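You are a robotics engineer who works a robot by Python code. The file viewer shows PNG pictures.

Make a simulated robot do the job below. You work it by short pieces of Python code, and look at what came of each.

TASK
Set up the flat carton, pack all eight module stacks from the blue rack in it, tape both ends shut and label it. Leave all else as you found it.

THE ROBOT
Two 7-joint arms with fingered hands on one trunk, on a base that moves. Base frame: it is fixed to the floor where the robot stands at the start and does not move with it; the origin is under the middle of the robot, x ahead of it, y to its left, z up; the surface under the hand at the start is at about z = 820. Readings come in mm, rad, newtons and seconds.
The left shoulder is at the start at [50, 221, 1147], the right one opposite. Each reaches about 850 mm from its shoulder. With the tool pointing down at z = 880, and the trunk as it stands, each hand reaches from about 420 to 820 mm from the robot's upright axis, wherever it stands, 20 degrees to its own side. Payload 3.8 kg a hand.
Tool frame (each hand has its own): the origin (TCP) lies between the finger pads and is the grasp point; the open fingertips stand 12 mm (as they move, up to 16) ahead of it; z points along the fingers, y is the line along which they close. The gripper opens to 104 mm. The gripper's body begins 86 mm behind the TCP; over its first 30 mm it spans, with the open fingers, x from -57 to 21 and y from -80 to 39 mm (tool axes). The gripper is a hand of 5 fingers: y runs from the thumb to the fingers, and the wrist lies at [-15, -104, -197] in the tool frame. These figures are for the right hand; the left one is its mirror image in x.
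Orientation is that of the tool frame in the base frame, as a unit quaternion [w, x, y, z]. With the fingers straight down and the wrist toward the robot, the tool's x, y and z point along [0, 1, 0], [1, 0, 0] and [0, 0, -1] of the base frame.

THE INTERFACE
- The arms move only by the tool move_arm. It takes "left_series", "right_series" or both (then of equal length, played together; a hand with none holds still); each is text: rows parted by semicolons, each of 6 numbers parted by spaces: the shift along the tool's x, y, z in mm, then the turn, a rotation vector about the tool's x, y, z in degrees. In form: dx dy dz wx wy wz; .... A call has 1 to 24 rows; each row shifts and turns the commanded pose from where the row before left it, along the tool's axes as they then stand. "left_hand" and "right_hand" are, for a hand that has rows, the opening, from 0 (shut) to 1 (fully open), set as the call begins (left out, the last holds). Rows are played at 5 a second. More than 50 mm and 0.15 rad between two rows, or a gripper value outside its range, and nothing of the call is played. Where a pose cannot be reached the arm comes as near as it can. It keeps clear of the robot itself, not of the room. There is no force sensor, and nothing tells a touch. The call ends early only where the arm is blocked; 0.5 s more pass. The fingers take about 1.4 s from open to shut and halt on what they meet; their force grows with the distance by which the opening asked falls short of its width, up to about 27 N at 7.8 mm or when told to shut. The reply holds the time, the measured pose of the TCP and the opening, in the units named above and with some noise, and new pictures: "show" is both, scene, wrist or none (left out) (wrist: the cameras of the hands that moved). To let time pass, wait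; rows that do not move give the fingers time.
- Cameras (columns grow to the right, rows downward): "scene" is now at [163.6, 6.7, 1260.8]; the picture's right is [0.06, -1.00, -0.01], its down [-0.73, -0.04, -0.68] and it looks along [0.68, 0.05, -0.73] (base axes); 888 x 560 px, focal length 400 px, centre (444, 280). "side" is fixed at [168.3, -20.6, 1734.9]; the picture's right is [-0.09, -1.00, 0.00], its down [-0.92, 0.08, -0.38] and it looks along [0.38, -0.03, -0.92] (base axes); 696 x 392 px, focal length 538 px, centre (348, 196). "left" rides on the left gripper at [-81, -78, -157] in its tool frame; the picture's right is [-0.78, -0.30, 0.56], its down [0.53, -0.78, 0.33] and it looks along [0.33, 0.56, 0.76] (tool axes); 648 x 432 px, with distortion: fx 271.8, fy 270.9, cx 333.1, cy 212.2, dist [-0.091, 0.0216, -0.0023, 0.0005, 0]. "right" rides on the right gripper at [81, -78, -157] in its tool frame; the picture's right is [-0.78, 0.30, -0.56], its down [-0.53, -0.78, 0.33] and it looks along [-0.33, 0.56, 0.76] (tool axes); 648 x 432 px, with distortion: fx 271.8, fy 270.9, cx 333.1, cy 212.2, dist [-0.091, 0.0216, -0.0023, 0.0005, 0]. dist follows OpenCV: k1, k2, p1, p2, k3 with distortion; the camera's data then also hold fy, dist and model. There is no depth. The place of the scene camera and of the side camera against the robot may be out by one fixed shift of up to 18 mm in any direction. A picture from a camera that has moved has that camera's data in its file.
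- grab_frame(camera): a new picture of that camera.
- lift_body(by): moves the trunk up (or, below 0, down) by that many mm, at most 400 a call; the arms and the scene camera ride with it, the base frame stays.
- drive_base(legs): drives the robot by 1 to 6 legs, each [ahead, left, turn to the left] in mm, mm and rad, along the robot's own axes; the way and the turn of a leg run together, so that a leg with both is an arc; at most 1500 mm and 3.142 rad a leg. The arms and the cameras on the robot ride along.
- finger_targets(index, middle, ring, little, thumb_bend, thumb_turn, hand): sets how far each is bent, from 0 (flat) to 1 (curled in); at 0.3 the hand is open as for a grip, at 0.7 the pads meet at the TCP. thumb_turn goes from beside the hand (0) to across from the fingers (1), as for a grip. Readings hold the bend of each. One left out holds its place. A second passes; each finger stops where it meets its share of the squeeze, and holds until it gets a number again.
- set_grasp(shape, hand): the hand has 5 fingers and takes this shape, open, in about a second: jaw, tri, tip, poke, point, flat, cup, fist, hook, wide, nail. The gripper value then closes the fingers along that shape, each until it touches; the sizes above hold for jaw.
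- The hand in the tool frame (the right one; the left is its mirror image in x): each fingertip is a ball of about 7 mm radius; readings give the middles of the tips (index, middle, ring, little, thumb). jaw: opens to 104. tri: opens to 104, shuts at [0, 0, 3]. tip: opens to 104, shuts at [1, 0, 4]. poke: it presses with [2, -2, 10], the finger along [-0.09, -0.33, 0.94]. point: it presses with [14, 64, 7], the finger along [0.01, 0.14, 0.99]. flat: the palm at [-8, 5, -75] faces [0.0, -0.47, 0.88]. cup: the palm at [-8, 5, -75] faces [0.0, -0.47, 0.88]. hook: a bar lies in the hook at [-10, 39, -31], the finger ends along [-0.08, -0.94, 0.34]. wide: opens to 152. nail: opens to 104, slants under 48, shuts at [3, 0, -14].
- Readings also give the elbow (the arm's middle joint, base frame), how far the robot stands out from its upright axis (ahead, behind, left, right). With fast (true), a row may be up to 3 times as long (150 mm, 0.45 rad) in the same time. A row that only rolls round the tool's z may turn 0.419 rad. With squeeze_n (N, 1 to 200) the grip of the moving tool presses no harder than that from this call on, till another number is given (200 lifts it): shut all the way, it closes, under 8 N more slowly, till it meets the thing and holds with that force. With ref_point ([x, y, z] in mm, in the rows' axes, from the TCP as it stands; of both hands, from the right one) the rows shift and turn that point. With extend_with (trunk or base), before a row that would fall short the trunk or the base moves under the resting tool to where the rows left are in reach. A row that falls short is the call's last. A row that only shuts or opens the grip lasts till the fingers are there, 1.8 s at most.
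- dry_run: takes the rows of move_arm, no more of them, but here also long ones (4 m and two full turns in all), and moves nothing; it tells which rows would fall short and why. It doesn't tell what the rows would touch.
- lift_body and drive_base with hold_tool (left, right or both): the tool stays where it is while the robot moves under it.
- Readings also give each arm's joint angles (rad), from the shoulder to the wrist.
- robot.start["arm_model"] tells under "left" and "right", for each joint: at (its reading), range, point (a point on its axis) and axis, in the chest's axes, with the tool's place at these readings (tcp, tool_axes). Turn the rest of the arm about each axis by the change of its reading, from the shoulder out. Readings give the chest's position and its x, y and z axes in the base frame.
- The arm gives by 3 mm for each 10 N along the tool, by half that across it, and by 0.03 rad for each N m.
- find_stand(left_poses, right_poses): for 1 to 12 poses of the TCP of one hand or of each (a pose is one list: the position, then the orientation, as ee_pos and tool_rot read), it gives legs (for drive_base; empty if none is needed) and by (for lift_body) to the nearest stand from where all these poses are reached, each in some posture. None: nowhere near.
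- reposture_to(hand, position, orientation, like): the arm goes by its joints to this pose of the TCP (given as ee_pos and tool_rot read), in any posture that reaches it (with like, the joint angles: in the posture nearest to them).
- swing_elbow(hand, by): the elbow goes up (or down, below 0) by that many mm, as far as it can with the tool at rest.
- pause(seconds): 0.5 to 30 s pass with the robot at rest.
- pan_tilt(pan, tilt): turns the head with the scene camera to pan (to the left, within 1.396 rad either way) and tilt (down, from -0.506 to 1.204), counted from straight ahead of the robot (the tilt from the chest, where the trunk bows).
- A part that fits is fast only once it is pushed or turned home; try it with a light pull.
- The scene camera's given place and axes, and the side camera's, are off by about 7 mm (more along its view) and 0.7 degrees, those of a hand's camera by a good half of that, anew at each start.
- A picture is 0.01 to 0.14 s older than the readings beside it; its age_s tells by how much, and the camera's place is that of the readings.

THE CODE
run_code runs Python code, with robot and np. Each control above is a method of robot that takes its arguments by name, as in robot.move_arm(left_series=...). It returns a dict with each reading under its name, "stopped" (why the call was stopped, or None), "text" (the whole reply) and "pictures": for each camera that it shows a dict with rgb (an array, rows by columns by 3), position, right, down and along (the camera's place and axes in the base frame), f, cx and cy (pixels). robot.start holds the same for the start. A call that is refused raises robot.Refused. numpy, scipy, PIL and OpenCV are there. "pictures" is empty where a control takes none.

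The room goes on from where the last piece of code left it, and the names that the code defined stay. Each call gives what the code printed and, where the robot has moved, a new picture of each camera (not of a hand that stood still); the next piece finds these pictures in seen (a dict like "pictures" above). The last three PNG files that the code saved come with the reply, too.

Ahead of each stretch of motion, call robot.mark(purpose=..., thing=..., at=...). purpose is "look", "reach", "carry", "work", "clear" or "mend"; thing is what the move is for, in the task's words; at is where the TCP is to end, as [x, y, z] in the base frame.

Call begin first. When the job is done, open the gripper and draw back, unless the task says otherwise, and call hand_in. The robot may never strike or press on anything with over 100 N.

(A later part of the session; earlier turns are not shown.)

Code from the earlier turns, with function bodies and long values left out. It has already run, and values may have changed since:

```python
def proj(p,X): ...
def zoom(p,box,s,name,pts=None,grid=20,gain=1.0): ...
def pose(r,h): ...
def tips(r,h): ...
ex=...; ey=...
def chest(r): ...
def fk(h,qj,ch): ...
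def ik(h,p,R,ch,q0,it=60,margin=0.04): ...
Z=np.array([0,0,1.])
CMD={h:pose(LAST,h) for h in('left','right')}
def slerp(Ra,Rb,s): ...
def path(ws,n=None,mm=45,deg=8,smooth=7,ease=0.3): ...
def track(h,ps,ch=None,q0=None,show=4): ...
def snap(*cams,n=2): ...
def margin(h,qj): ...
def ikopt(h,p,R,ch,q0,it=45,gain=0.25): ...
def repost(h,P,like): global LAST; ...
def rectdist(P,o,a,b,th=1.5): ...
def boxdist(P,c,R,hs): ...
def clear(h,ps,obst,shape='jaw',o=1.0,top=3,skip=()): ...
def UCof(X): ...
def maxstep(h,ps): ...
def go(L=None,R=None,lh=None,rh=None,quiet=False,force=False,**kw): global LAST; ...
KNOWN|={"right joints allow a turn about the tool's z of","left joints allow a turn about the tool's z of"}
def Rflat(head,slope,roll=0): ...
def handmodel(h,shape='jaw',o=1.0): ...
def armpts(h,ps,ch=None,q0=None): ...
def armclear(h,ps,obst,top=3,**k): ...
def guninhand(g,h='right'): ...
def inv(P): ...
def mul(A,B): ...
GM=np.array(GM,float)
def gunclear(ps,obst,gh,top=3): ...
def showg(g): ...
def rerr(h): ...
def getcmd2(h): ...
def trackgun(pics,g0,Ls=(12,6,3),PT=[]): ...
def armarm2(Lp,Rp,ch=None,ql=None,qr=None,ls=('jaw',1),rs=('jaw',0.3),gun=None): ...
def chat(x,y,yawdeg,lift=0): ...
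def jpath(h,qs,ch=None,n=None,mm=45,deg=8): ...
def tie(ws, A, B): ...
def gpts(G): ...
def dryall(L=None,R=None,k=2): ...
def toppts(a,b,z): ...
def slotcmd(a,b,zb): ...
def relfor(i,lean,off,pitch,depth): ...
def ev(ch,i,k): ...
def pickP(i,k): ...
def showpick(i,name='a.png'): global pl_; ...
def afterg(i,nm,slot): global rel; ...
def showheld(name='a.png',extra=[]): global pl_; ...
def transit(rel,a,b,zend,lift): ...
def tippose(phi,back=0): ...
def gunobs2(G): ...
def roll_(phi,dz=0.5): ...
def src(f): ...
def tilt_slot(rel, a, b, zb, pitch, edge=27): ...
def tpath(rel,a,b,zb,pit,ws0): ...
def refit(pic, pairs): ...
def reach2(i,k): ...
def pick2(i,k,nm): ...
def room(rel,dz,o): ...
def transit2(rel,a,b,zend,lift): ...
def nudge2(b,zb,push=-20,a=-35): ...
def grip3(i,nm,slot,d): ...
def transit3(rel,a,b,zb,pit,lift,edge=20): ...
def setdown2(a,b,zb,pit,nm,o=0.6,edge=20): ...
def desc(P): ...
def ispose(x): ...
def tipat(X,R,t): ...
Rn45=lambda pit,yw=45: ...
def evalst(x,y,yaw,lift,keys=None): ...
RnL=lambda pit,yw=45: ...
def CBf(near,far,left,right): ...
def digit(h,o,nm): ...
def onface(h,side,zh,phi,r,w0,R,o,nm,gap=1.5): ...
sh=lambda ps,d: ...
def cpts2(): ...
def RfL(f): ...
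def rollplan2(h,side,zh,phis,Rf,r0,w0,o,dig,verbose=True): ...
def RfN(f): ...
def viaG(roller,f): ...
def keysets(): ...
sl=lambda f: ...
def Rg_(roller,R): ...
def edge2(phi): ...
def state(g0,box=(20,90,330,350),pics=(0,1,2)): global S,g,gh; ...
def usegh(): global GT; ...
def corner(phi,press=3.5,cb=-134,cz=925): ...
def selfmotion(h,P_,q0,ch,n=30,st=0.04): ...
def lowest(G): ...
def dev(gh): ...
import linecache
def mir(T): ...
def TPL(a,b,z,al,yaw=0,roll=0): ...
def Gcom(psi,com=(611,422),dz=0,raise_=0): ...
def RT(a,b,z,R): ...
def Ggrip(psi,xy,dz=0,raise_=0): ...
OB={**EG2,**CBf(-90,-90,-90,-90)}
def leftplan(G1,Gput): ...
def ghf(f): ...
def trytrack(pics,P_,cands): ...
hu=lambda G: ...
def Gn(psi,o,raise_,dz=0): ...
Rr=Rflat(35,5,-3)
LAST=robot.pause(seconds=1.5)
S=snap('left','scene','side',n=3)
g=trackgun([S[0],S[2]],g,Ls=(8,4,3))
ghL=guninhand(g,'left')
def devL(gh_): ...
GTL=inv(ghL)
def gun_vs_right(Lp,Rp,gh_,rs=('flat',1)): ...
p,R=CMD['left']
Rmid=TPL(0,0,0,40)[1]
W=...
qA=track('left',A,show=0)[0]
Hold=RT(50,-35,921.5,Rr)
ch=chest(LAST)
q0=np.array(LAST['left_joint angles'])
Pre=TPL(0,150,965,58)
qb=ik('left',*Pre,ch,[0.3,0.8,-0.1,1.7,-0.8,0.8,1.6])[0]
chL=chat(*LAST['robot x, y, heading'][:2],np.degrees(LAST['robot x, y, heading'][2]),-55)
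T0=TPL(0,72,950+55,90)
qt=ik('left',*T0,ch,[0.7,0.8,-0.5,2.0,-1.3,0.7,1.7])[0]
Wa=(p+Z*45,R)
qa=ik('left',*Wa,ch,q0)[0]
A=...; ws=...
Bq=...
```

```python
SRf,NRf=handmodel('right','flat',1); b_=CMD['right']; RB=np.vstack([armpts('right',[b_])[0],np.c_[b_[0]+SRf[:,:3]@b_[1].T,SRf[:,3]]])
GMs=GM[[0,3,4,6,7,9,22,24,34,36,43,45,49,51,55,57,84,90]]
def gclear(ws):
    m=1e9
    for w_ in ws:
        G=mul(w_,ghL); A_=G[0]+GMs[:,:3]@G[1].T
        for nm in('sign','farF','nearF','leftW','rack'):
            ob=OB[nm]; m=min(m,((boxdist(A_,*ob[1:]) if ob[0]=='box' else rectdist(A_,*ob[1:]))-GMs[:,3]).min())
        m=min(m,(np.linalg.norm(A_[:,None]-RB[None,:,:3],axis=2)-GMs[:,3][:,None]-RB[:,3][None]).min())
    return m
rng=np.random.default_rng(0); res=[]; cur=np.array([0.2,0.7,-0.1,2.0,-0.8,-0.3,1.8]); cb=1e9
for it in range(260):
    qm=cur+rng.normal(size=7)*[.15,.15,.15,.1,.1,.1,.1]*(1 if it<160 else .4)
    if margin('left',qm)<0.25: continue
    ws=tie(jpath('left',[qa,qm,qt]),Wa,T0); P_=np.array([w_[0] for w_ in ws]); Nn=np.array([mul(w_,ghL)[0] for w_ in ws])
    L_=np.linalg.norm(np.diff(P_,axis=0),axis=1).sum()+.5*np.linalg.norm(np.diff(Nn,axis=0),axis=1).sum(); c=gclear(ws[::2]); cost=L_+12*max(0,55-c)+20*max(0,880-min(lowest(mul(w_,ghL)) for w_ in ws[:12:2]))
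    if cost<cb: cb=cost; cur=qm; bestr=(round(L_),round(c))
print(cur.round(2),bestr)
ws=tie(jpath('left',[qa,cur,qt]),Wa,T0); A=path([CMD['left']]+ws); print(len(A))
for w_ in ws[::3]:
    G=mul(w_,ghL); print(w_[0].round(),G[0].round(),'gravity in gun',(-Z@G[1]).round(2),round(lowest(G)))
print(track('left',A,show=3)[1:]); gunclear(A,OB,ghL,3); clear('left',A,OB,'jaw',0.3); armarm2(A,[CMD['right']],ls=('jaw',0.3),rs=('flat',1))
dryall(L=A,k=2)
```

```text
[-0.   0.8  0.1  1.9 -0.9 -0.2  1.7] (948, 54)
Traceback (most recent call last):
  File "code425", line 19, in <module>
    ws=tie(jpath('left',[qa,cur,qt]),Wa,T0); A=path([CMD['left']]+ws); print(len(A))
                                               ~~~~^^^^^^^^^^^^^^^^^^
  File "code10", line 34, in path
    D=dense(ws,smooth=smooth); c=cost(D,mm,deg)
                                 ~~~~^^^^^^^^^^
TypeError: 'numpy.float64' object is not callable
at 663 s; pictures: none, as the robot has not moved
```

```python
import ast
def restore(name):
    for n in range(430,0,-1):
        L=''.join(linecache.getlines('code%d'%n))
        if 'def %s('%name in L:
            for node in ast.parse(L).body:
                if isinstance(node,ast.FunctionDef) and node.name==name:
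                    s_=ast.get_source_segment(L,node); exec(s_,globals()); print(n,s_); return
restore('cost')
ws=tie(jpath('left',[qa,cur,qt]),Wa,T0); A=path([CMD['left']]+ws); print(len(A))
for w_ in ws[::3]:
    G=mul(w_,ghL); print(w_[0].round(),G[0].round(),'gravity in gun',(-Z@G[1]).round(2),round(lowest(G)))
print(track('left',A,show=3)[1:]); gunclear(A,OB,ghL,3); clear('left',A,OB,'jaw',0.3); armarm2(A,[CMD['right']],ls=('jaw',0.3),rs=('flat',1))
dryall(L=A,k=2)
```

```text
10 def cost(D,mm,deg): return np.concatenate([[0],np.cumsum([max(np.linalg.norm(b[0]-a[0])/mm,ang(a[1],b[1])/deg,1e-9) for a,b in zip(D[:-1],D[1:])])])
30
[560. 436. 912.] [757. 452. 915.] gravity in gun [ 0. -0. -1.] 882
[579. 514. 932.] [775. 484. 940.] gravity in gun [ 0.   0.2 -1. ] 903
[608. 545. 981.] [789. 464. 979.] gravity in gun [-0.   0.5 -0.9] 949
[ 638.  531. 1034.] [ 791.  408. 1008.] gravity in gun [-0.1  0.7 -0.7] 984
[ 657.  488. 1075.] [ 773.  338. 1018.] gravity in gun [-0.3  0.8 -0.5] 997
[ 661.  432. 1096.] [ 737.  271. 1009.] gravity in gun [-0.5  0.8 -0.4] 991
[ 656.  362. 1116.] [ 691.  204. 1001.] gravity in gun [-0.6  0.8 -0.3] 986
[ 643.  282. 1145.] [ 645.  146. 1000.] gravity in gun [-0.7  0.7 -0.1] 987
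[ 619.  210. 1172.] [605. 114. 999.] gravity in gun [-0.9  0.5 -0. ] 987
[ 593.  157. 1192.] [581. 115. 999.] gravity in gun [-1.   0.2  0. ] 988
left 0 [559.8 436.5 895. ] [0.18, 0.23, -0.11, 1.84, -0.67, -1.74, 2.12] e 0 0 elb [167. 349. 952.] wr [ 478.  287. 1040.]
left 3 [574.8 502.  925.8] [0.1, 0.37, -0.03, 1.88, -0.66, -1.51, 1.99] e 0 0 elb [146. 392. 960.] wr [ 462.  343. 1036.]
left 6 [599.5 540.2 965.8] [0.02, 0.54, 0.02, 1.89, -0.67, -1.22, 1.93] e 0 0 elb [127. 438. 979.] wr [ 448.  390. 1033.]
left 9 [ 628.6  539.4 1017.1] [-0.03, 0.7, 0.04, 1.89, -0.72, -0.95, 1.89] e 0 0 elb [ 118.  477. 1006.] wr [ 440.  421. 1042.]
left 12 [ 652.7  502.3 1064.7] [-0.06, 0.84, 0.04, 1.9, -0.83, -0.66, 1.9] e 0 0 elb [ 116.  506. 1035.] wr [ 438.  440. 1057.]
left 15 [ 661.   437.4 1094.5] [-0.07, 0.9, 0.06, 1.92, -1.05, -0.32, 1.97] e 0 0 elb [ 117.  518. 1048.] wr [ 439.  449. 1074.]
left 18 [ 654.8  352.4 1119.3] [0.05, 0.71, 0.14, 1.93, -1.29, 0.19, 1.94] e 0 0 elb [ 136.  480. 1011.] wr [ 450.  441. 1101.]
left 21 [ 638.2  266.1 1150.6] [0.22, 0.74, 0.03, 1.94, -1.25, 0.48, 1.8] e 0 0 elb [ 173.  482. 1023.] wr [ 470.  414. 1147.]
left 24 [ 613.6  197.2 1176.6] [0.45, 0.81, -0.14, 1.96, -1.26, 0.67, 1.76] e 0 0 elb [ 214.  493. 1053.] wr [ 485.  379. 1202.]
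left 27 [ 590.1  152.5 1194.4] [0.71, 0.85, -0.33, 1.97, -1.34, 0.85, 1.79] e 0 0 elb [ 253.  495. 1088.] wr [ 489.  341. 1259.]
left 29 [ 578.3  134.9 1203.1] [0.87, 0.85, -0.43, 1.98, -1.4, 0.96, 1.82] e 0 0 elb [ 275.  492. 1110.] wr [ 486.  318. 1293.]
(np.float64(0.004558653766447659), np.float64(0.2652549714298289))
gun clear: [((45, 84, 0), 'table'), ((55, 0, 12), 'sign'), ((61, 0, 20), 'farF')]
left clear: [((52, 'ring', 0), 'table'), ((78, 'wrist', 0), 'nearW'), ((80, 'wrist', 0), 'nearF')]
arm-arm (175, 'wrist', 'thumb', 0)
every row is in reach
at 663 s; pictures: scene, side
```

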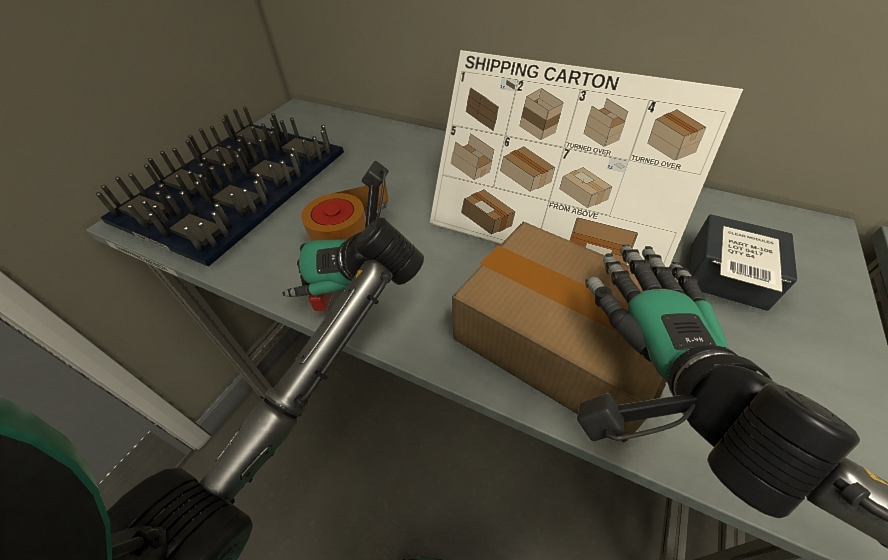

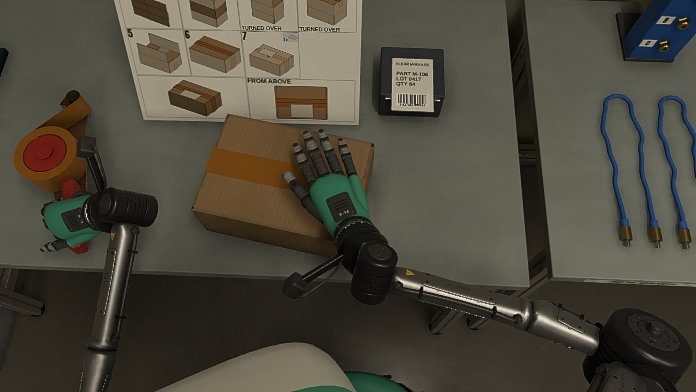

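```python
robot.mark(purpose='carry',thing='tape gun to the carton top, for the missing leg of tape',at=A[-1][0].round().tolist())
go(L=A[:21],quiet=True)
def stateL(g0=None,pics=(0,),box=(260,80,648,370),Ls=(14,8,4,3)):
    global S,g,ghL
    S=snap('left','scene','side','right',n=3); g0=g0 or mul(pose(LAST,'left'),ghL)
    g=trackgun([S[i] for i in pics],g0,Ls=Ls); ghL=guninhand(g,'left')
    e=pose(LAST,'left')[0]-CMD['left'][0]; print('cmd roller',UCof(mul(CMD['left'],inv(GTL))[0]).round(1),'dev',devL(ghL),'arm err',np.round([e@ex,e@ey,e[2]],1),rerr('left').round(2),LAST['left_bend'],LAST['left_joint angles'])
    zoom(S[0],box,3.3,'l.png',grid=20,gain=2.0,pts=proj(S[0],gpts(g)))
stateL()
```

```text
rms 0.49 []
rms 0.18 []
rms 0.14 []
rms 0.15 []
[('core', 30)]
roller [ 63.6 118.7 987.5] u,v,w in carton axes [[-0.259, 0.628, 0.734], [-0.426, 0.608, -0.67], [-0.867, -0.486, 0.11]] alpha 49.5
cmd roller [  66.   116.  1000.3] dev [-2.7 -0.2 -0.1] arm err [ 1.6  1.5 -2. ] [ 1.1 -0.1  0.2] [0.64, 0.6, 0.62, 0.19, 0.67, 1.0] [0.565, 1.372, -0.709, 1.937, -2.002, -0.339, 3.002]
at 667 s; pictures: scene, left, side, l.png
```

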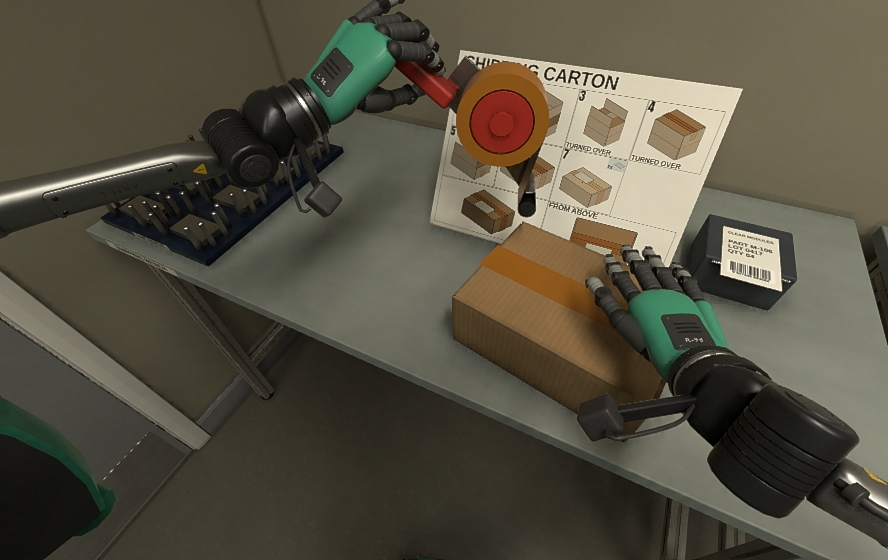

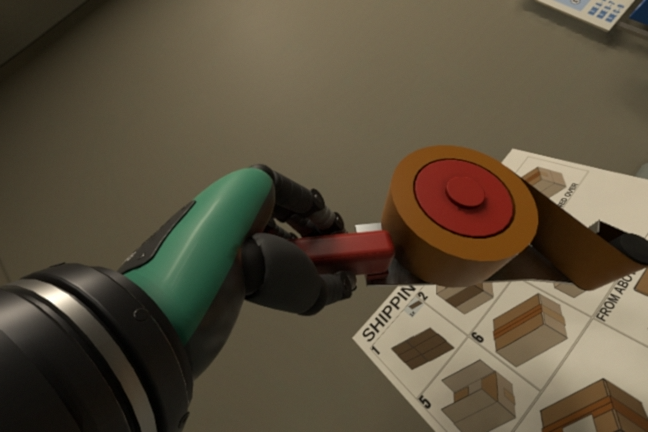

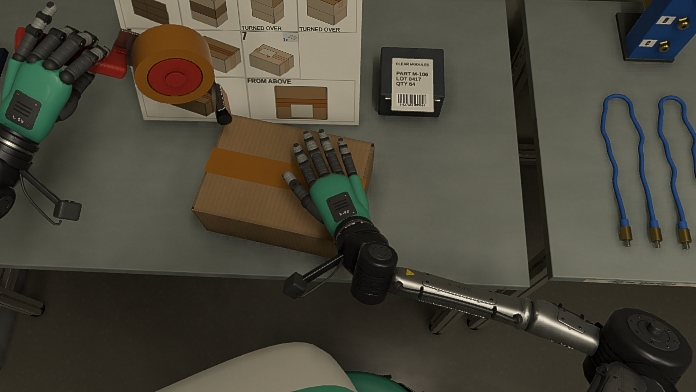

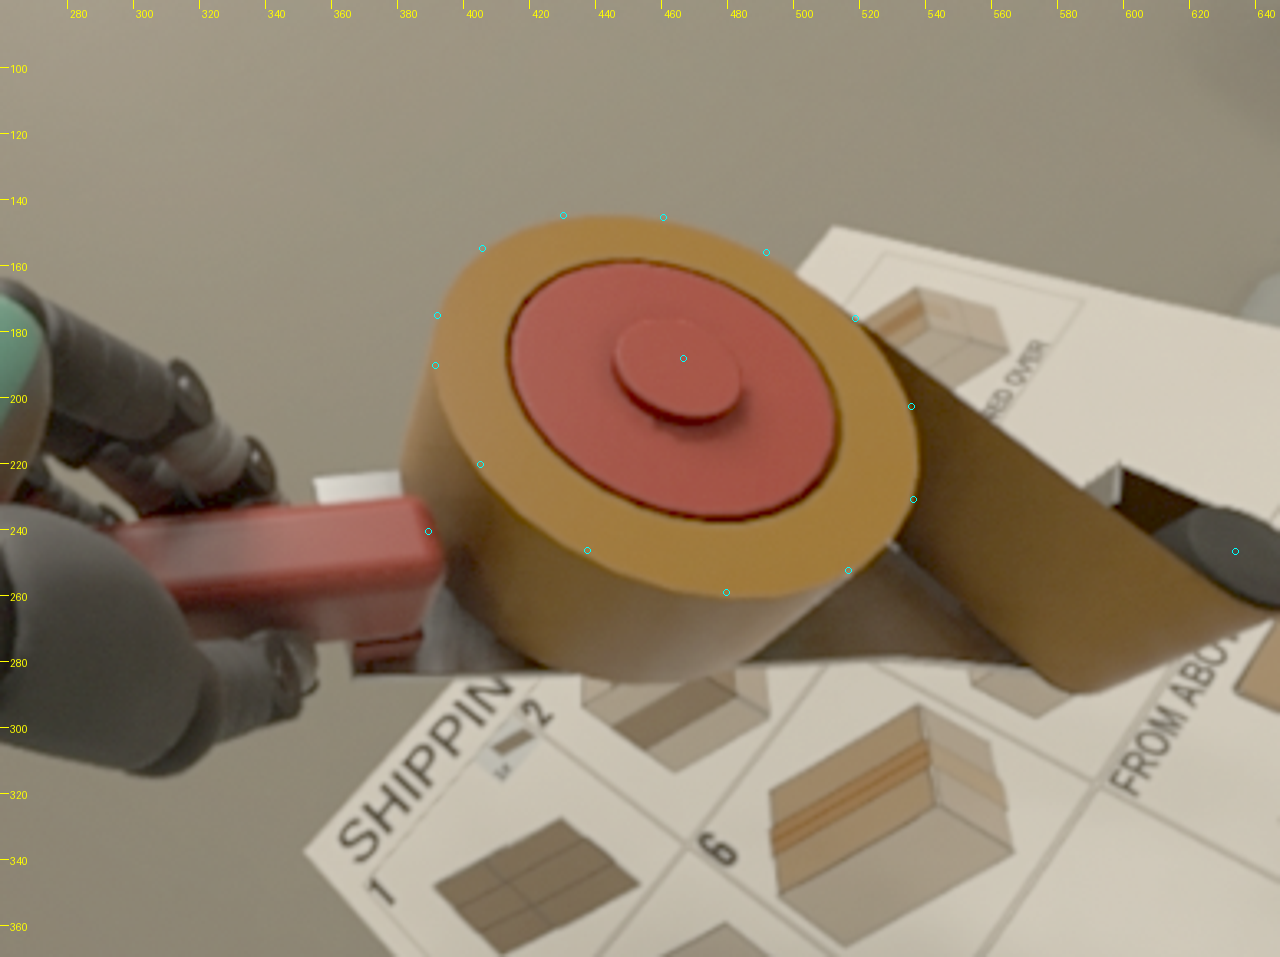

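```python
q0=np.array(LAST['left_joint angles']); print(LAST['left_elbow'])
GTL=inv(ghL); ch=chest(LAST)
T0=TPL(0,72,950+55,90)
for seedq in([0.9,0.9,-0.5,2.0,-1.3,0.9,1.8],[0.6,0.6,-0.2,2.0,-1.6,0.9,2.1]):
    qt=ik('left',*T0,ch,seedq)[0]; ws=[fk('left',q0+(qt-q0)*f,ch)[:2] for f in np.linspace(0,1,11)]
    print(qt.round(2)); gunclear(ws,OB,ghL,3); gun_vs_right(ws,[CMD['right']],ghL)
    for w_ in ws[::2]:
        G=mul(w_,ghL); print(w_[0].round(),G[0].round(),'gravity in gun',(-Z@G[1]).round(2),round(lowest(G)))
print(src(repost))
```

```text
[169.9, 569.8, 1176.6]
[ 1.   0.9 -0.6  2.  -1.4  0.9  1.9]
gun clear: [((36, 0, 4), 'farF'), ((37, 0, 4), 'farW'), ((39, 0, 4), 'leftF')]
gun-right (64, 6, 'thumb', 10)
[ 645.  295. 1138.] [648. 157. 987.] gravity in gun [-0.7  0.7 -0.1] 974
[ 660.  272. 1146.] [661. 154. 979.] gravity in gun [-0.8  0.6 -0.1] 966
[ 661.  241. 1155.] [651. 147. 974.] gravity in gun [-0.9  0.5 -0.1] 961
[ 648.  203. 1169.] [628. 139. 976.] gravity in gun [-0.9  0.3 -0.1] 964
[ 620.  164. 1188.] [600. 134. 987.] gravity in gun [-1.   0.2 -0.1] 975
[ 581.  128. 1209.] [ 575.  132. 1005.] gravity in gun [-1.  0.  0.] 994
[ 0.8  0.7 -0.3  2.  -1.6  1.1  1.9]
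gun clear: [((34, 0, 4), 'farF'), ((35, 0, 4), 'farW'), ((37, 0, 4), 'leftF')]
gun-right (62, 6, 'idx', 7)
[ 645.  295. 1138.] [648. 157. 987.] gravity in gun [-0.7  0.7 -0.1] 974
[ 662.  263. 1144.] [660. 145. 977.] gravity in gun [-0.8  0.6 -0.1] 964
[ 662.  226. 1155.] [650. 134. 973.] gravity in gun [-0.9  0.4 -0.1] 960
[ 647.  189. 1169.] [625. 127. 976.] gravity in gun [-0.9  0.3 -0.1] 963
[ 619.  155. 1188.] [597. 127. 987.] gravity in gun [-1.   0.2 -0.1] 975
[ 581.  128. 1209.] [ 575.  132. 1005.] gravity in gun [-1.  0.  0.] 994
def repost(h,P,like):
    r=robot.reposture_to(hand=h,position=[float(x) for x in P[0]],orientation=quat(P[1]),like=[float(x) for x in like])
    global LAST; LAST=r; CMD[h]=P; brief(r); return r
at 667 s; pictures: none, as the robot has not moved
```

```python
qt=ik('left',*T0,ch,[0.9,0.9,-0.5,2.0,-1.3,0.9,1.8])[0]
robot.mark(purpose='carry',thing='tape gun to the carton top, for the missing leg of tape',at=T0[0].round().tolist())
repost('left',T0,qt)
print([l for l in LAST['text'].split('\n') if l.split(':')[0] not in KNOWN])
CMD['left']=getcmd2('left')[0]
stateL(pics=(0,1))
print([UCof(t).round(1) for t in tips(LAST,'right')])
```

```text
left [ 580.   127.5 1209.7] err [-0.6 -0.3  0.6] 0.3deg w 15.8 q [1.22, 1.08, -0.88, 2.01, -1.24, 0.68, 1.85] elb [264.0, 526.0, 1182.0]
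right [501.5   3.5 923.4] err [-1.5  0.6  0. ] 0.1deg w 0.0 q [0.71, 0.83, -1.22, 2.25, -0.05, -1.09, 1.12] elb [208.0, -357.0, 1060.0]
t 669.3 stopped None chest [50.0, 69.6, 1231.6] base [62.7, 72.8, -0.049]
[]
rms 2.02 []
rms 0.45 []
rms 0.5 []
rms 0.52 []
[('core', 30), ('roller', 8), ('core', 30), ('roller', 10)]
roller [   3.    58.2 1006.9] u,v,w in carton axes [[-0.009, 0.053, 0.999], [-0.036, 0.998, -0.053], [-0.999, -0.036, -0.007]] alpha 87.0
cmd roller [   0.4   72.1 1005.2] dev [ 2.  -0.2  3.2] arm err [-0.9 -0.5  0.4] [ 0.1 -0.2  0.1] [0.63, 0.6, 0.63, 0.22, 0.67, 1.0] [1.218, 1.079, -0.88, 2.007, -1.236, 0.677, 1.85]
[array([ 25.8, -17.2, 978.5]), array([ 48.2, -27.1, 983.4]), array([ 54.5, -50.4, 989.2]), array([ 44.6, -84. , 989.1]), array([-28.3, -18.1, 986.6])]
at 669 s; pictures: scene, left, side, l.png
```

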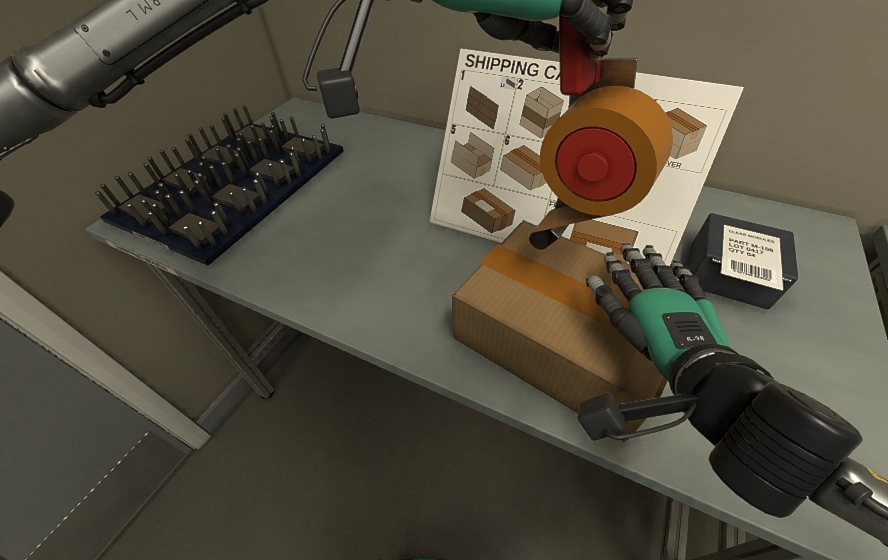

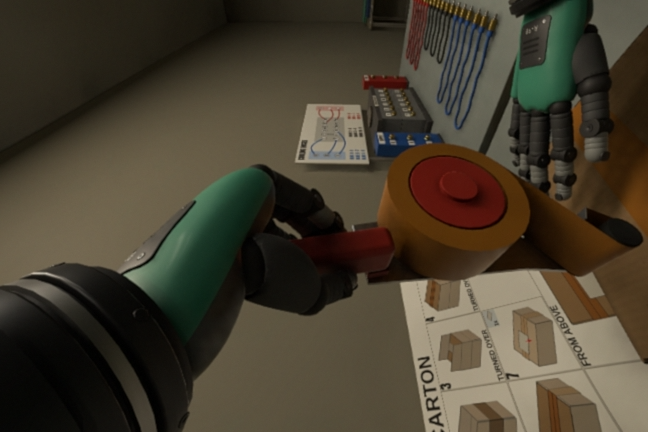

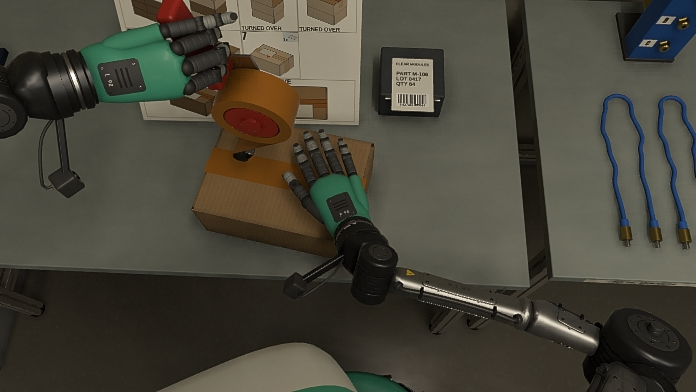

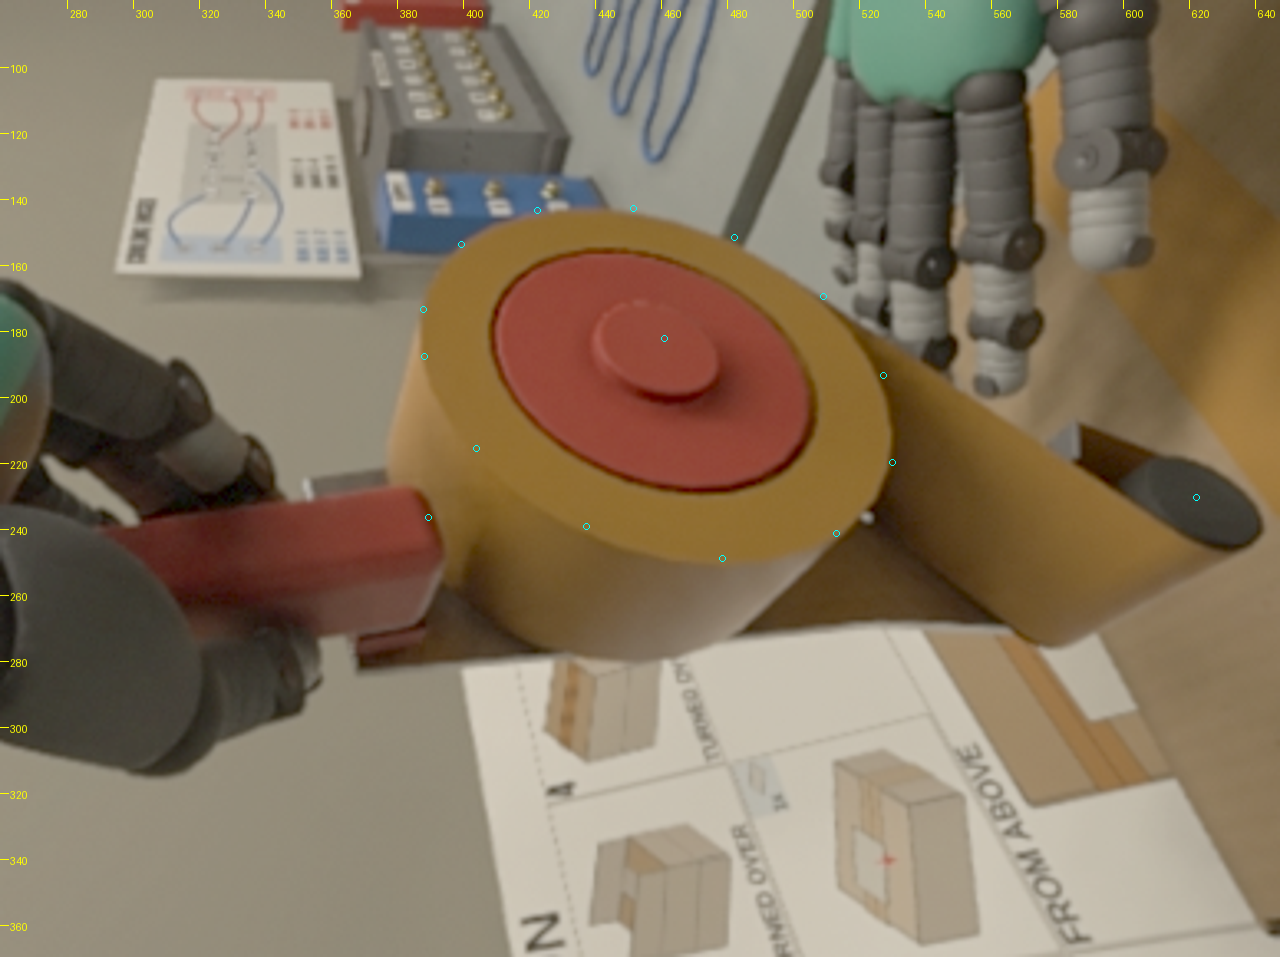

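```python
robot.mark(purpose='reach',thing='carton top: right hand holds it, roller on the seam',at=TPL(0,70,937,90)[0].round().tolist())
LAST=robot.lift_body(by=-40)
for h in('left','right'): CMD[h]=getcmd2(h)[0]
print(LAST['right_bend'],LAST['right_fingertips'],LAST['chest position'])
GTL=inv(ghL)
for ro in(-3,0,2,4):
    H_=RT(48,-35,922,Rflat(35,5,ro)); print(ro,[UCof(H_[0]+H_[1]@np.array(t)).round().tolist() for t in LAST['right_fingertips']])
print(UCof(mul(CMD['left'],ghL)[0]),[UCof(t).round(1) for t in tips(LAST,'right')])
```

```text
[0.01, 0.0, 0.0, 0.0, 0.7, 0.0] [[11.5, 94.0, -21.1], [-10.2, 106.4, -19.3], [-33.2, 100.6, -26.8], [-54.9, 74.8, -36.4], [41.0, 56.0, -47.2]] [60.0, 68.0, 1193.5]
-3 [[26.0, -24.0, 917.0], [49.0, -34.0, 921.0], [55.0, -58.0, 927.0], [45.0, -91.0, 927.0], [-28.0, -25.0, 924.0]]
0 [[26.0, -23.0, 918.0], [49.0, -34.0, 921.0], [55.0, -58.0, 926.0], [45.0, -91.0, 924.0], [-28.0, -25.0, 927.0]]
2 [[26.0, -23.0, 919.0], [49.0, -34.0, 921.0], [55.0, -58.0, 925.0], [45.0, -91.0, 923.0], [-28.0, -25.0, 929.0]]
4 [[26.0, -23.0, 919.0], [49.0, -34.0, 921.0], [55.0, -58.0, 924.0], [45.0, -91.0, 921.0], [-27.0, -25.0, 930.0]]
[  2.7  58.5 966.7] [array([ 25.3, -17.2, 940. ]), array([ 47.6, -27.7, 944.3]), array([ 54. , -51. , 950.2]), array([ 44.1, -84.7, 950. ]), array([-28.9, -18.9, 947.5])]
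at 670 s; pictures: scene, right, left, side
```

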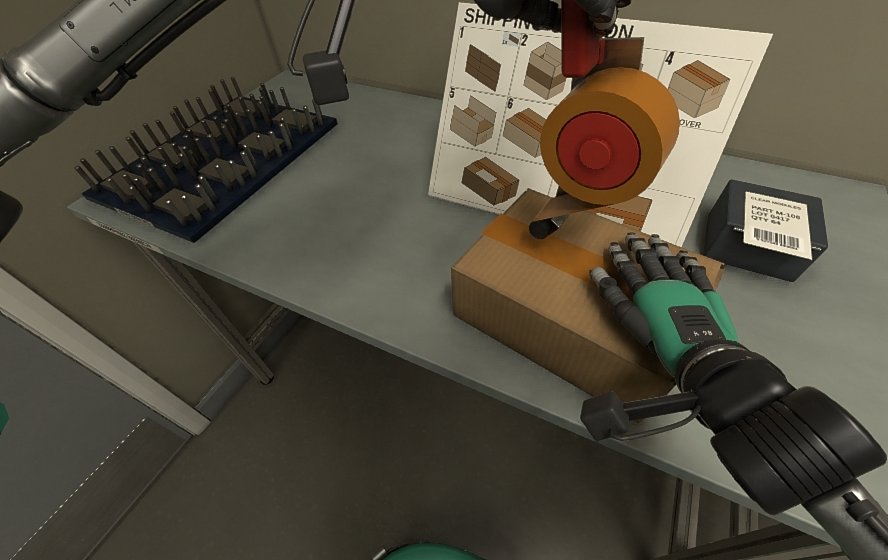

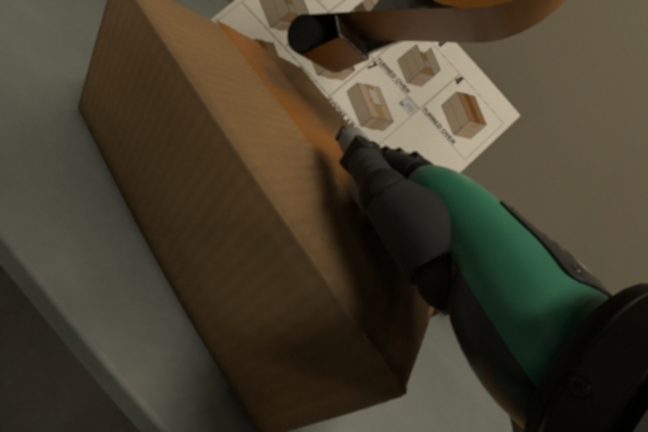

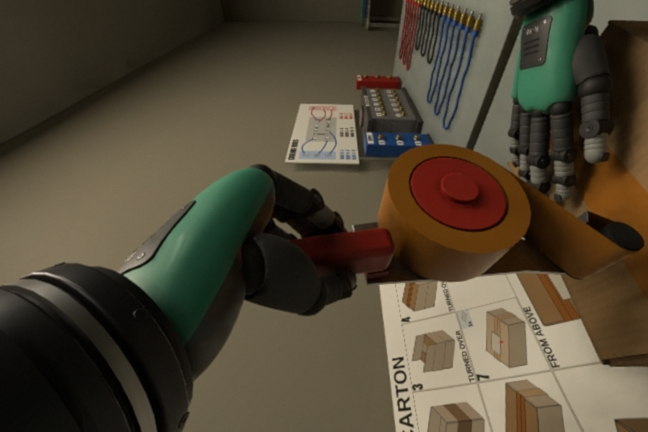

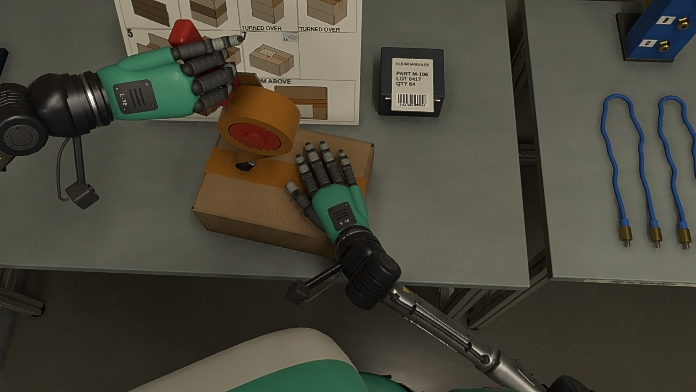

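```python
Hold=RT(48,-35,922.5,Rflat(35,5,1.5))
Rp=path([CMD['right'],(Hold[0]+Z*12,Hold[1]),Hold],n=3); Rp+= [Hold]*3
Lp=[TPL(0,62,952,88),TPL(-1,66,941,90),TPL(-1,68,936,90),TPL(-1,70,933.5,90),TPL(-1,82,933.5,90),TPL(-1,96,933.5,90)]
robot.mark(purpose='work',thing='tape over the left edge of the carton top',at=TPL(0,146,877,31)[0].round().tolist())
go(L=Lp,R=Rp,quiet=True)
stateL(pics=(0,1)); print([UCof(t).round(1) for t in tips(LAST,'right')])
zoom(S[3],(180,0,440,170),5,'r.png',gain=2.0)
zoom(S[1],(430,160,640,320),6,'s.png',gain=1.5)
```

```text
rms 0.27 []
rms 0.3 []
rms 0.31 []
rms 0.31 []
[('core', 30), ('roller', 3), ('core', 30), ('roller', 10)]
roller [ -1.   85.9 936.8] u,v,w in carton axes [[0.001, 0.041, 0.999], [-0.028, 0.999, -0.041], [-1.0, -0.028, 0.002]] alpha 87.6
cmd roller [ -1.   96.  933.5] dev [1.4 0.4 1.8] arm err [ 0.8 -2.3  3.3] [-0.6 -0.3  0.2] [0.62, 0.6, 0.63, 0.24, 0.67, 1.0] [1.061, 1.108, -0.726, 2.009, -1.182, 0.749, 1.693]
[array([ 24.7, -21.7, 929. ]), array([ 47.4, -33.7, 929.2]), array([ 51.8, -57.6, 928.3]), array([ 45. , -90.3, 930.4]), array([-29.1, -24.9, 934.3])]
at 672 s; pictures: scene, right, left, side, l.png, r.png, s.png
```

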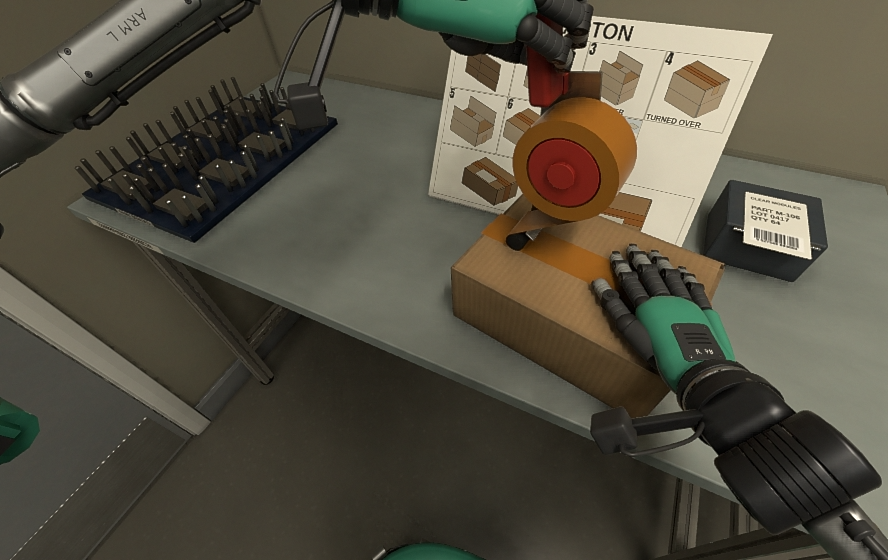

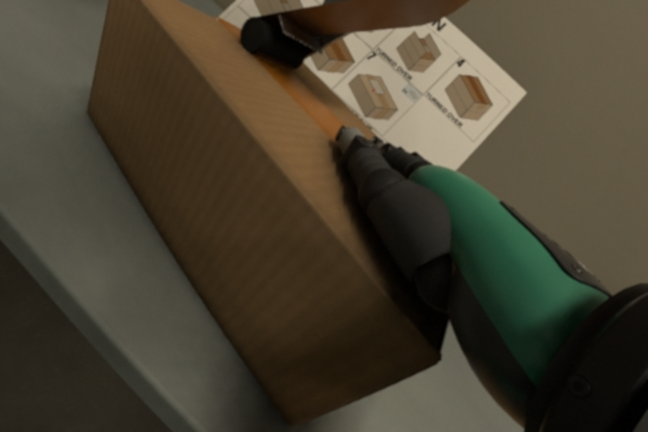

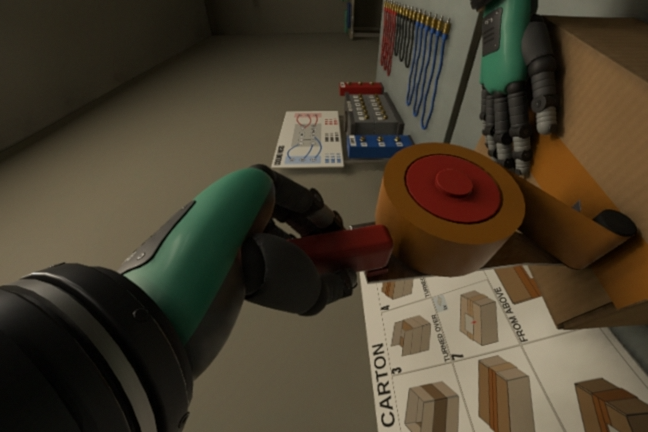

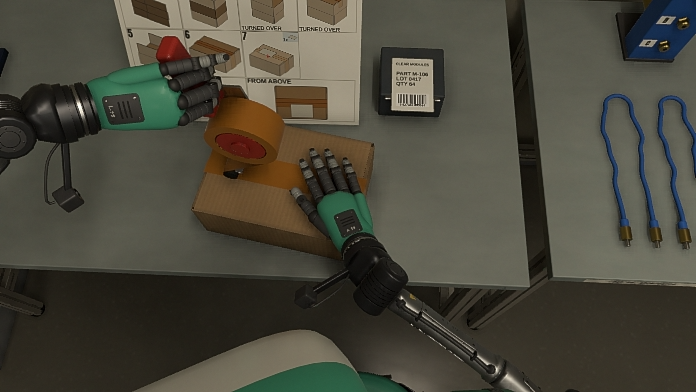

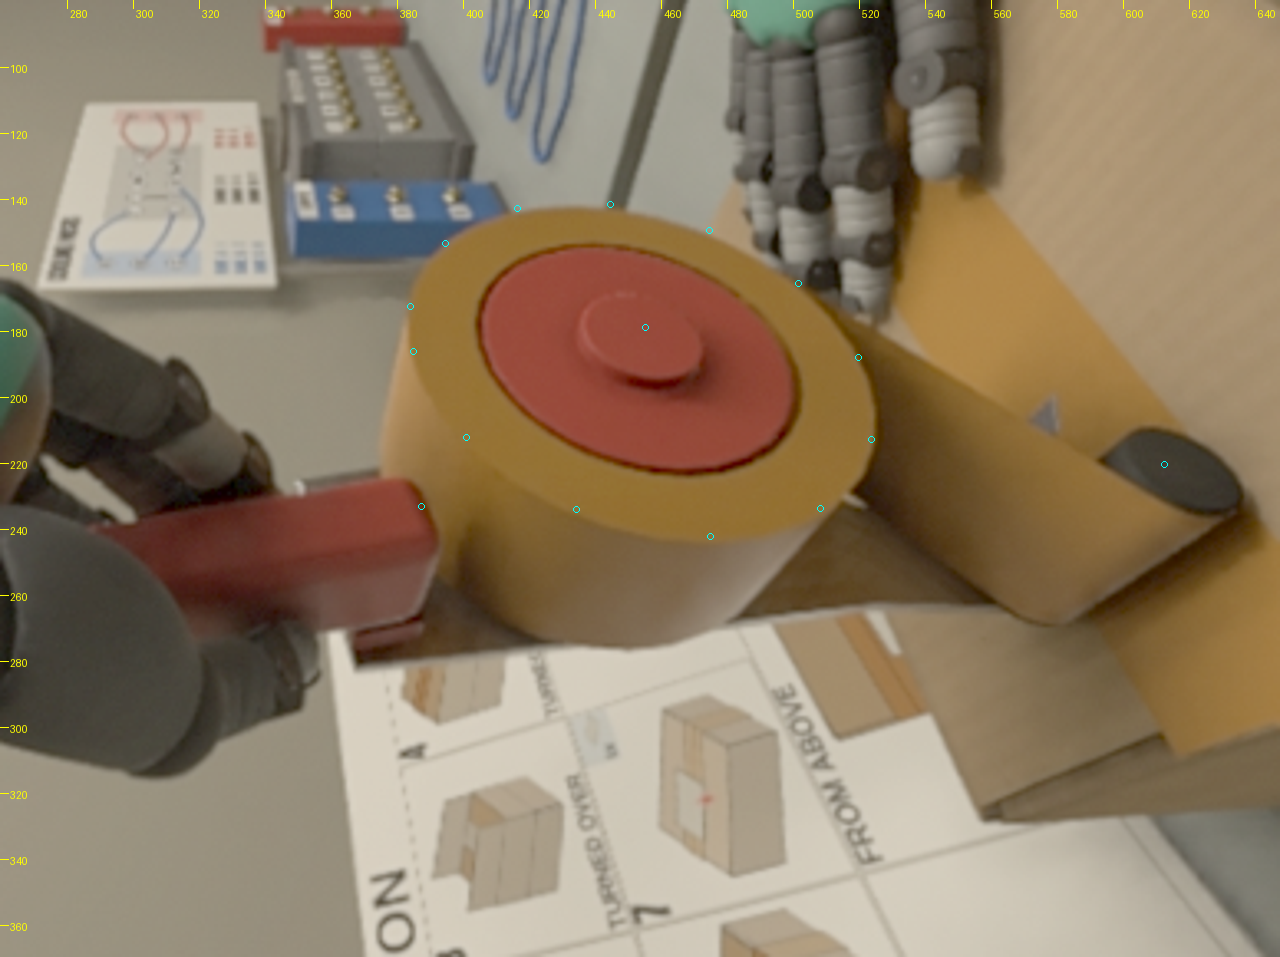

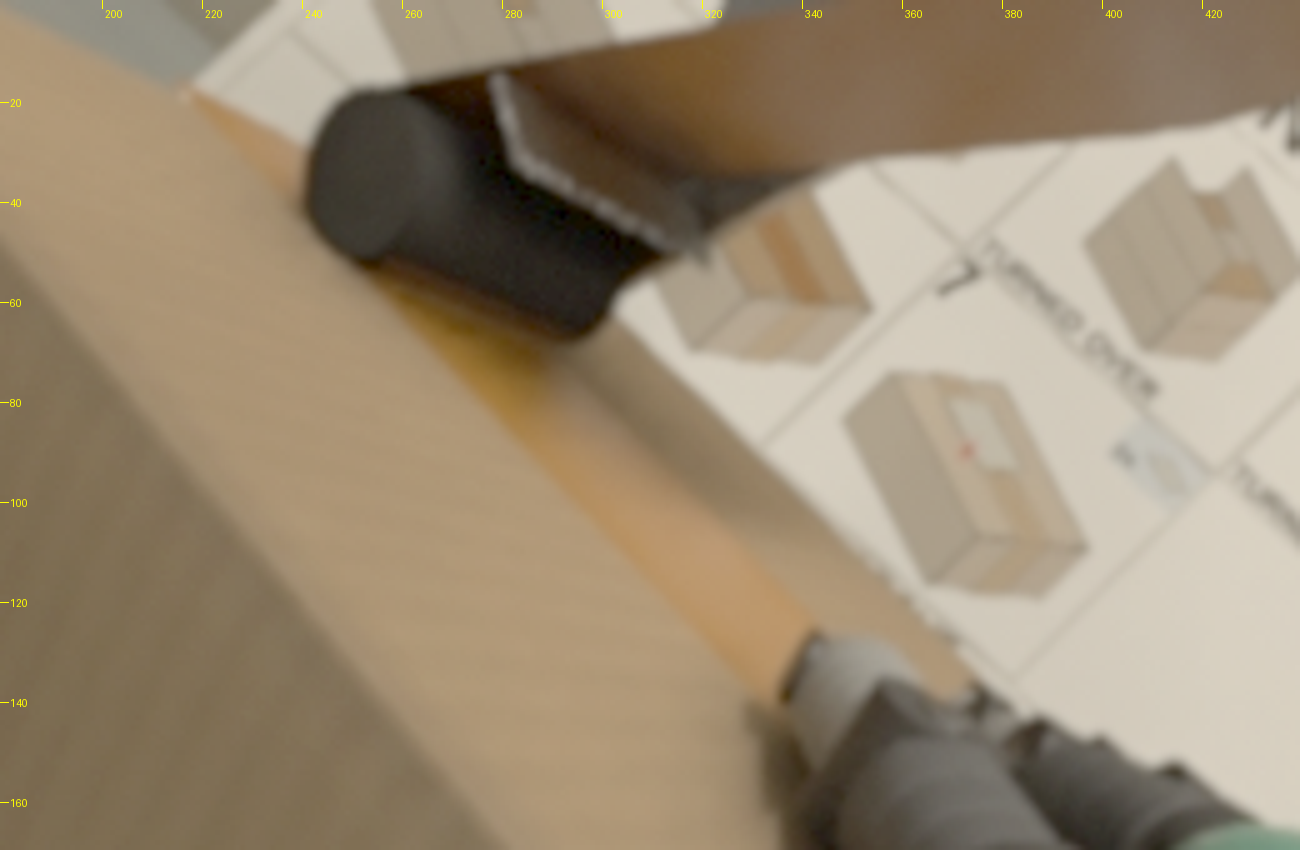

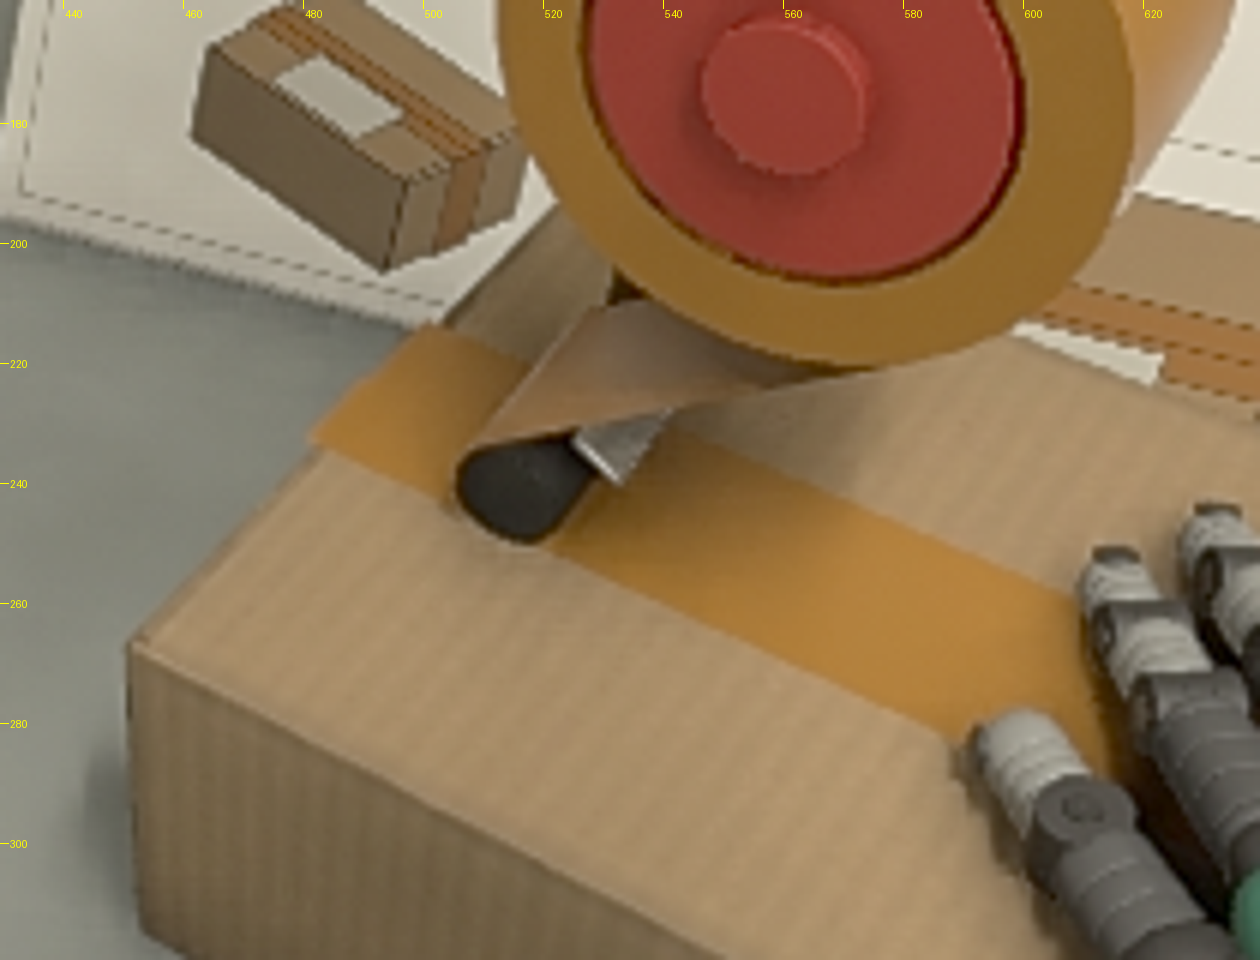

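```python
GTL=inv(ghL); showg(mul(CMD['left'],ghL))
Lp=[TPL(-1,b_,z_,a_) for b_,z_,a_ in((104,934,87),(118,934.3,84),(127,934.3,79),(132,933.5,73),(136,931.5,66))]
print(maxstep('left',Lp))
go(L=Lp,quiet=True)
stateL(pics=(0,1))
zoom(S[1],(400,130,610,310),6,'s.png',gain=1.5)
```

```text
roller [ -3.   90.3 933.5] u,v,w in carton axes [[0.007, 0.031, 0.999], [-0.025, 0.999, -0.031], [-1.0, -0.025, 0.008]] alpha 88.2
(np.float64(29.3), np.float64(7.0))
rms 0.37 []
rms 0.45 []
rms 0.48 []
rms 0.49 []
[('core', 30), ('roller', 6), ('core', 30), ('roller', 10)]
roller [  1.2 120.9 938.2] u,v,w in carton axes [[-0.008, 0.475, 0.88], [-0.011, 0.88, -0.475], [-1.0, -0.013, -0.002]] alpha 61.6
cmd roller [ -1.  136.  931.5] dev [ 0.6 -0.4  4.1] arm err [ 0.2 -1.3 -0.7] [-0.2 -0.   0. ] [0.62, 0.61, 0.64, 0.24, 0.67, 1.0] [0.7, 1.1, -0.419, 1.623, -0.55, 0.965, 1.15]
at 674 s; pictures: scene, left, side, l.png, s.png
```

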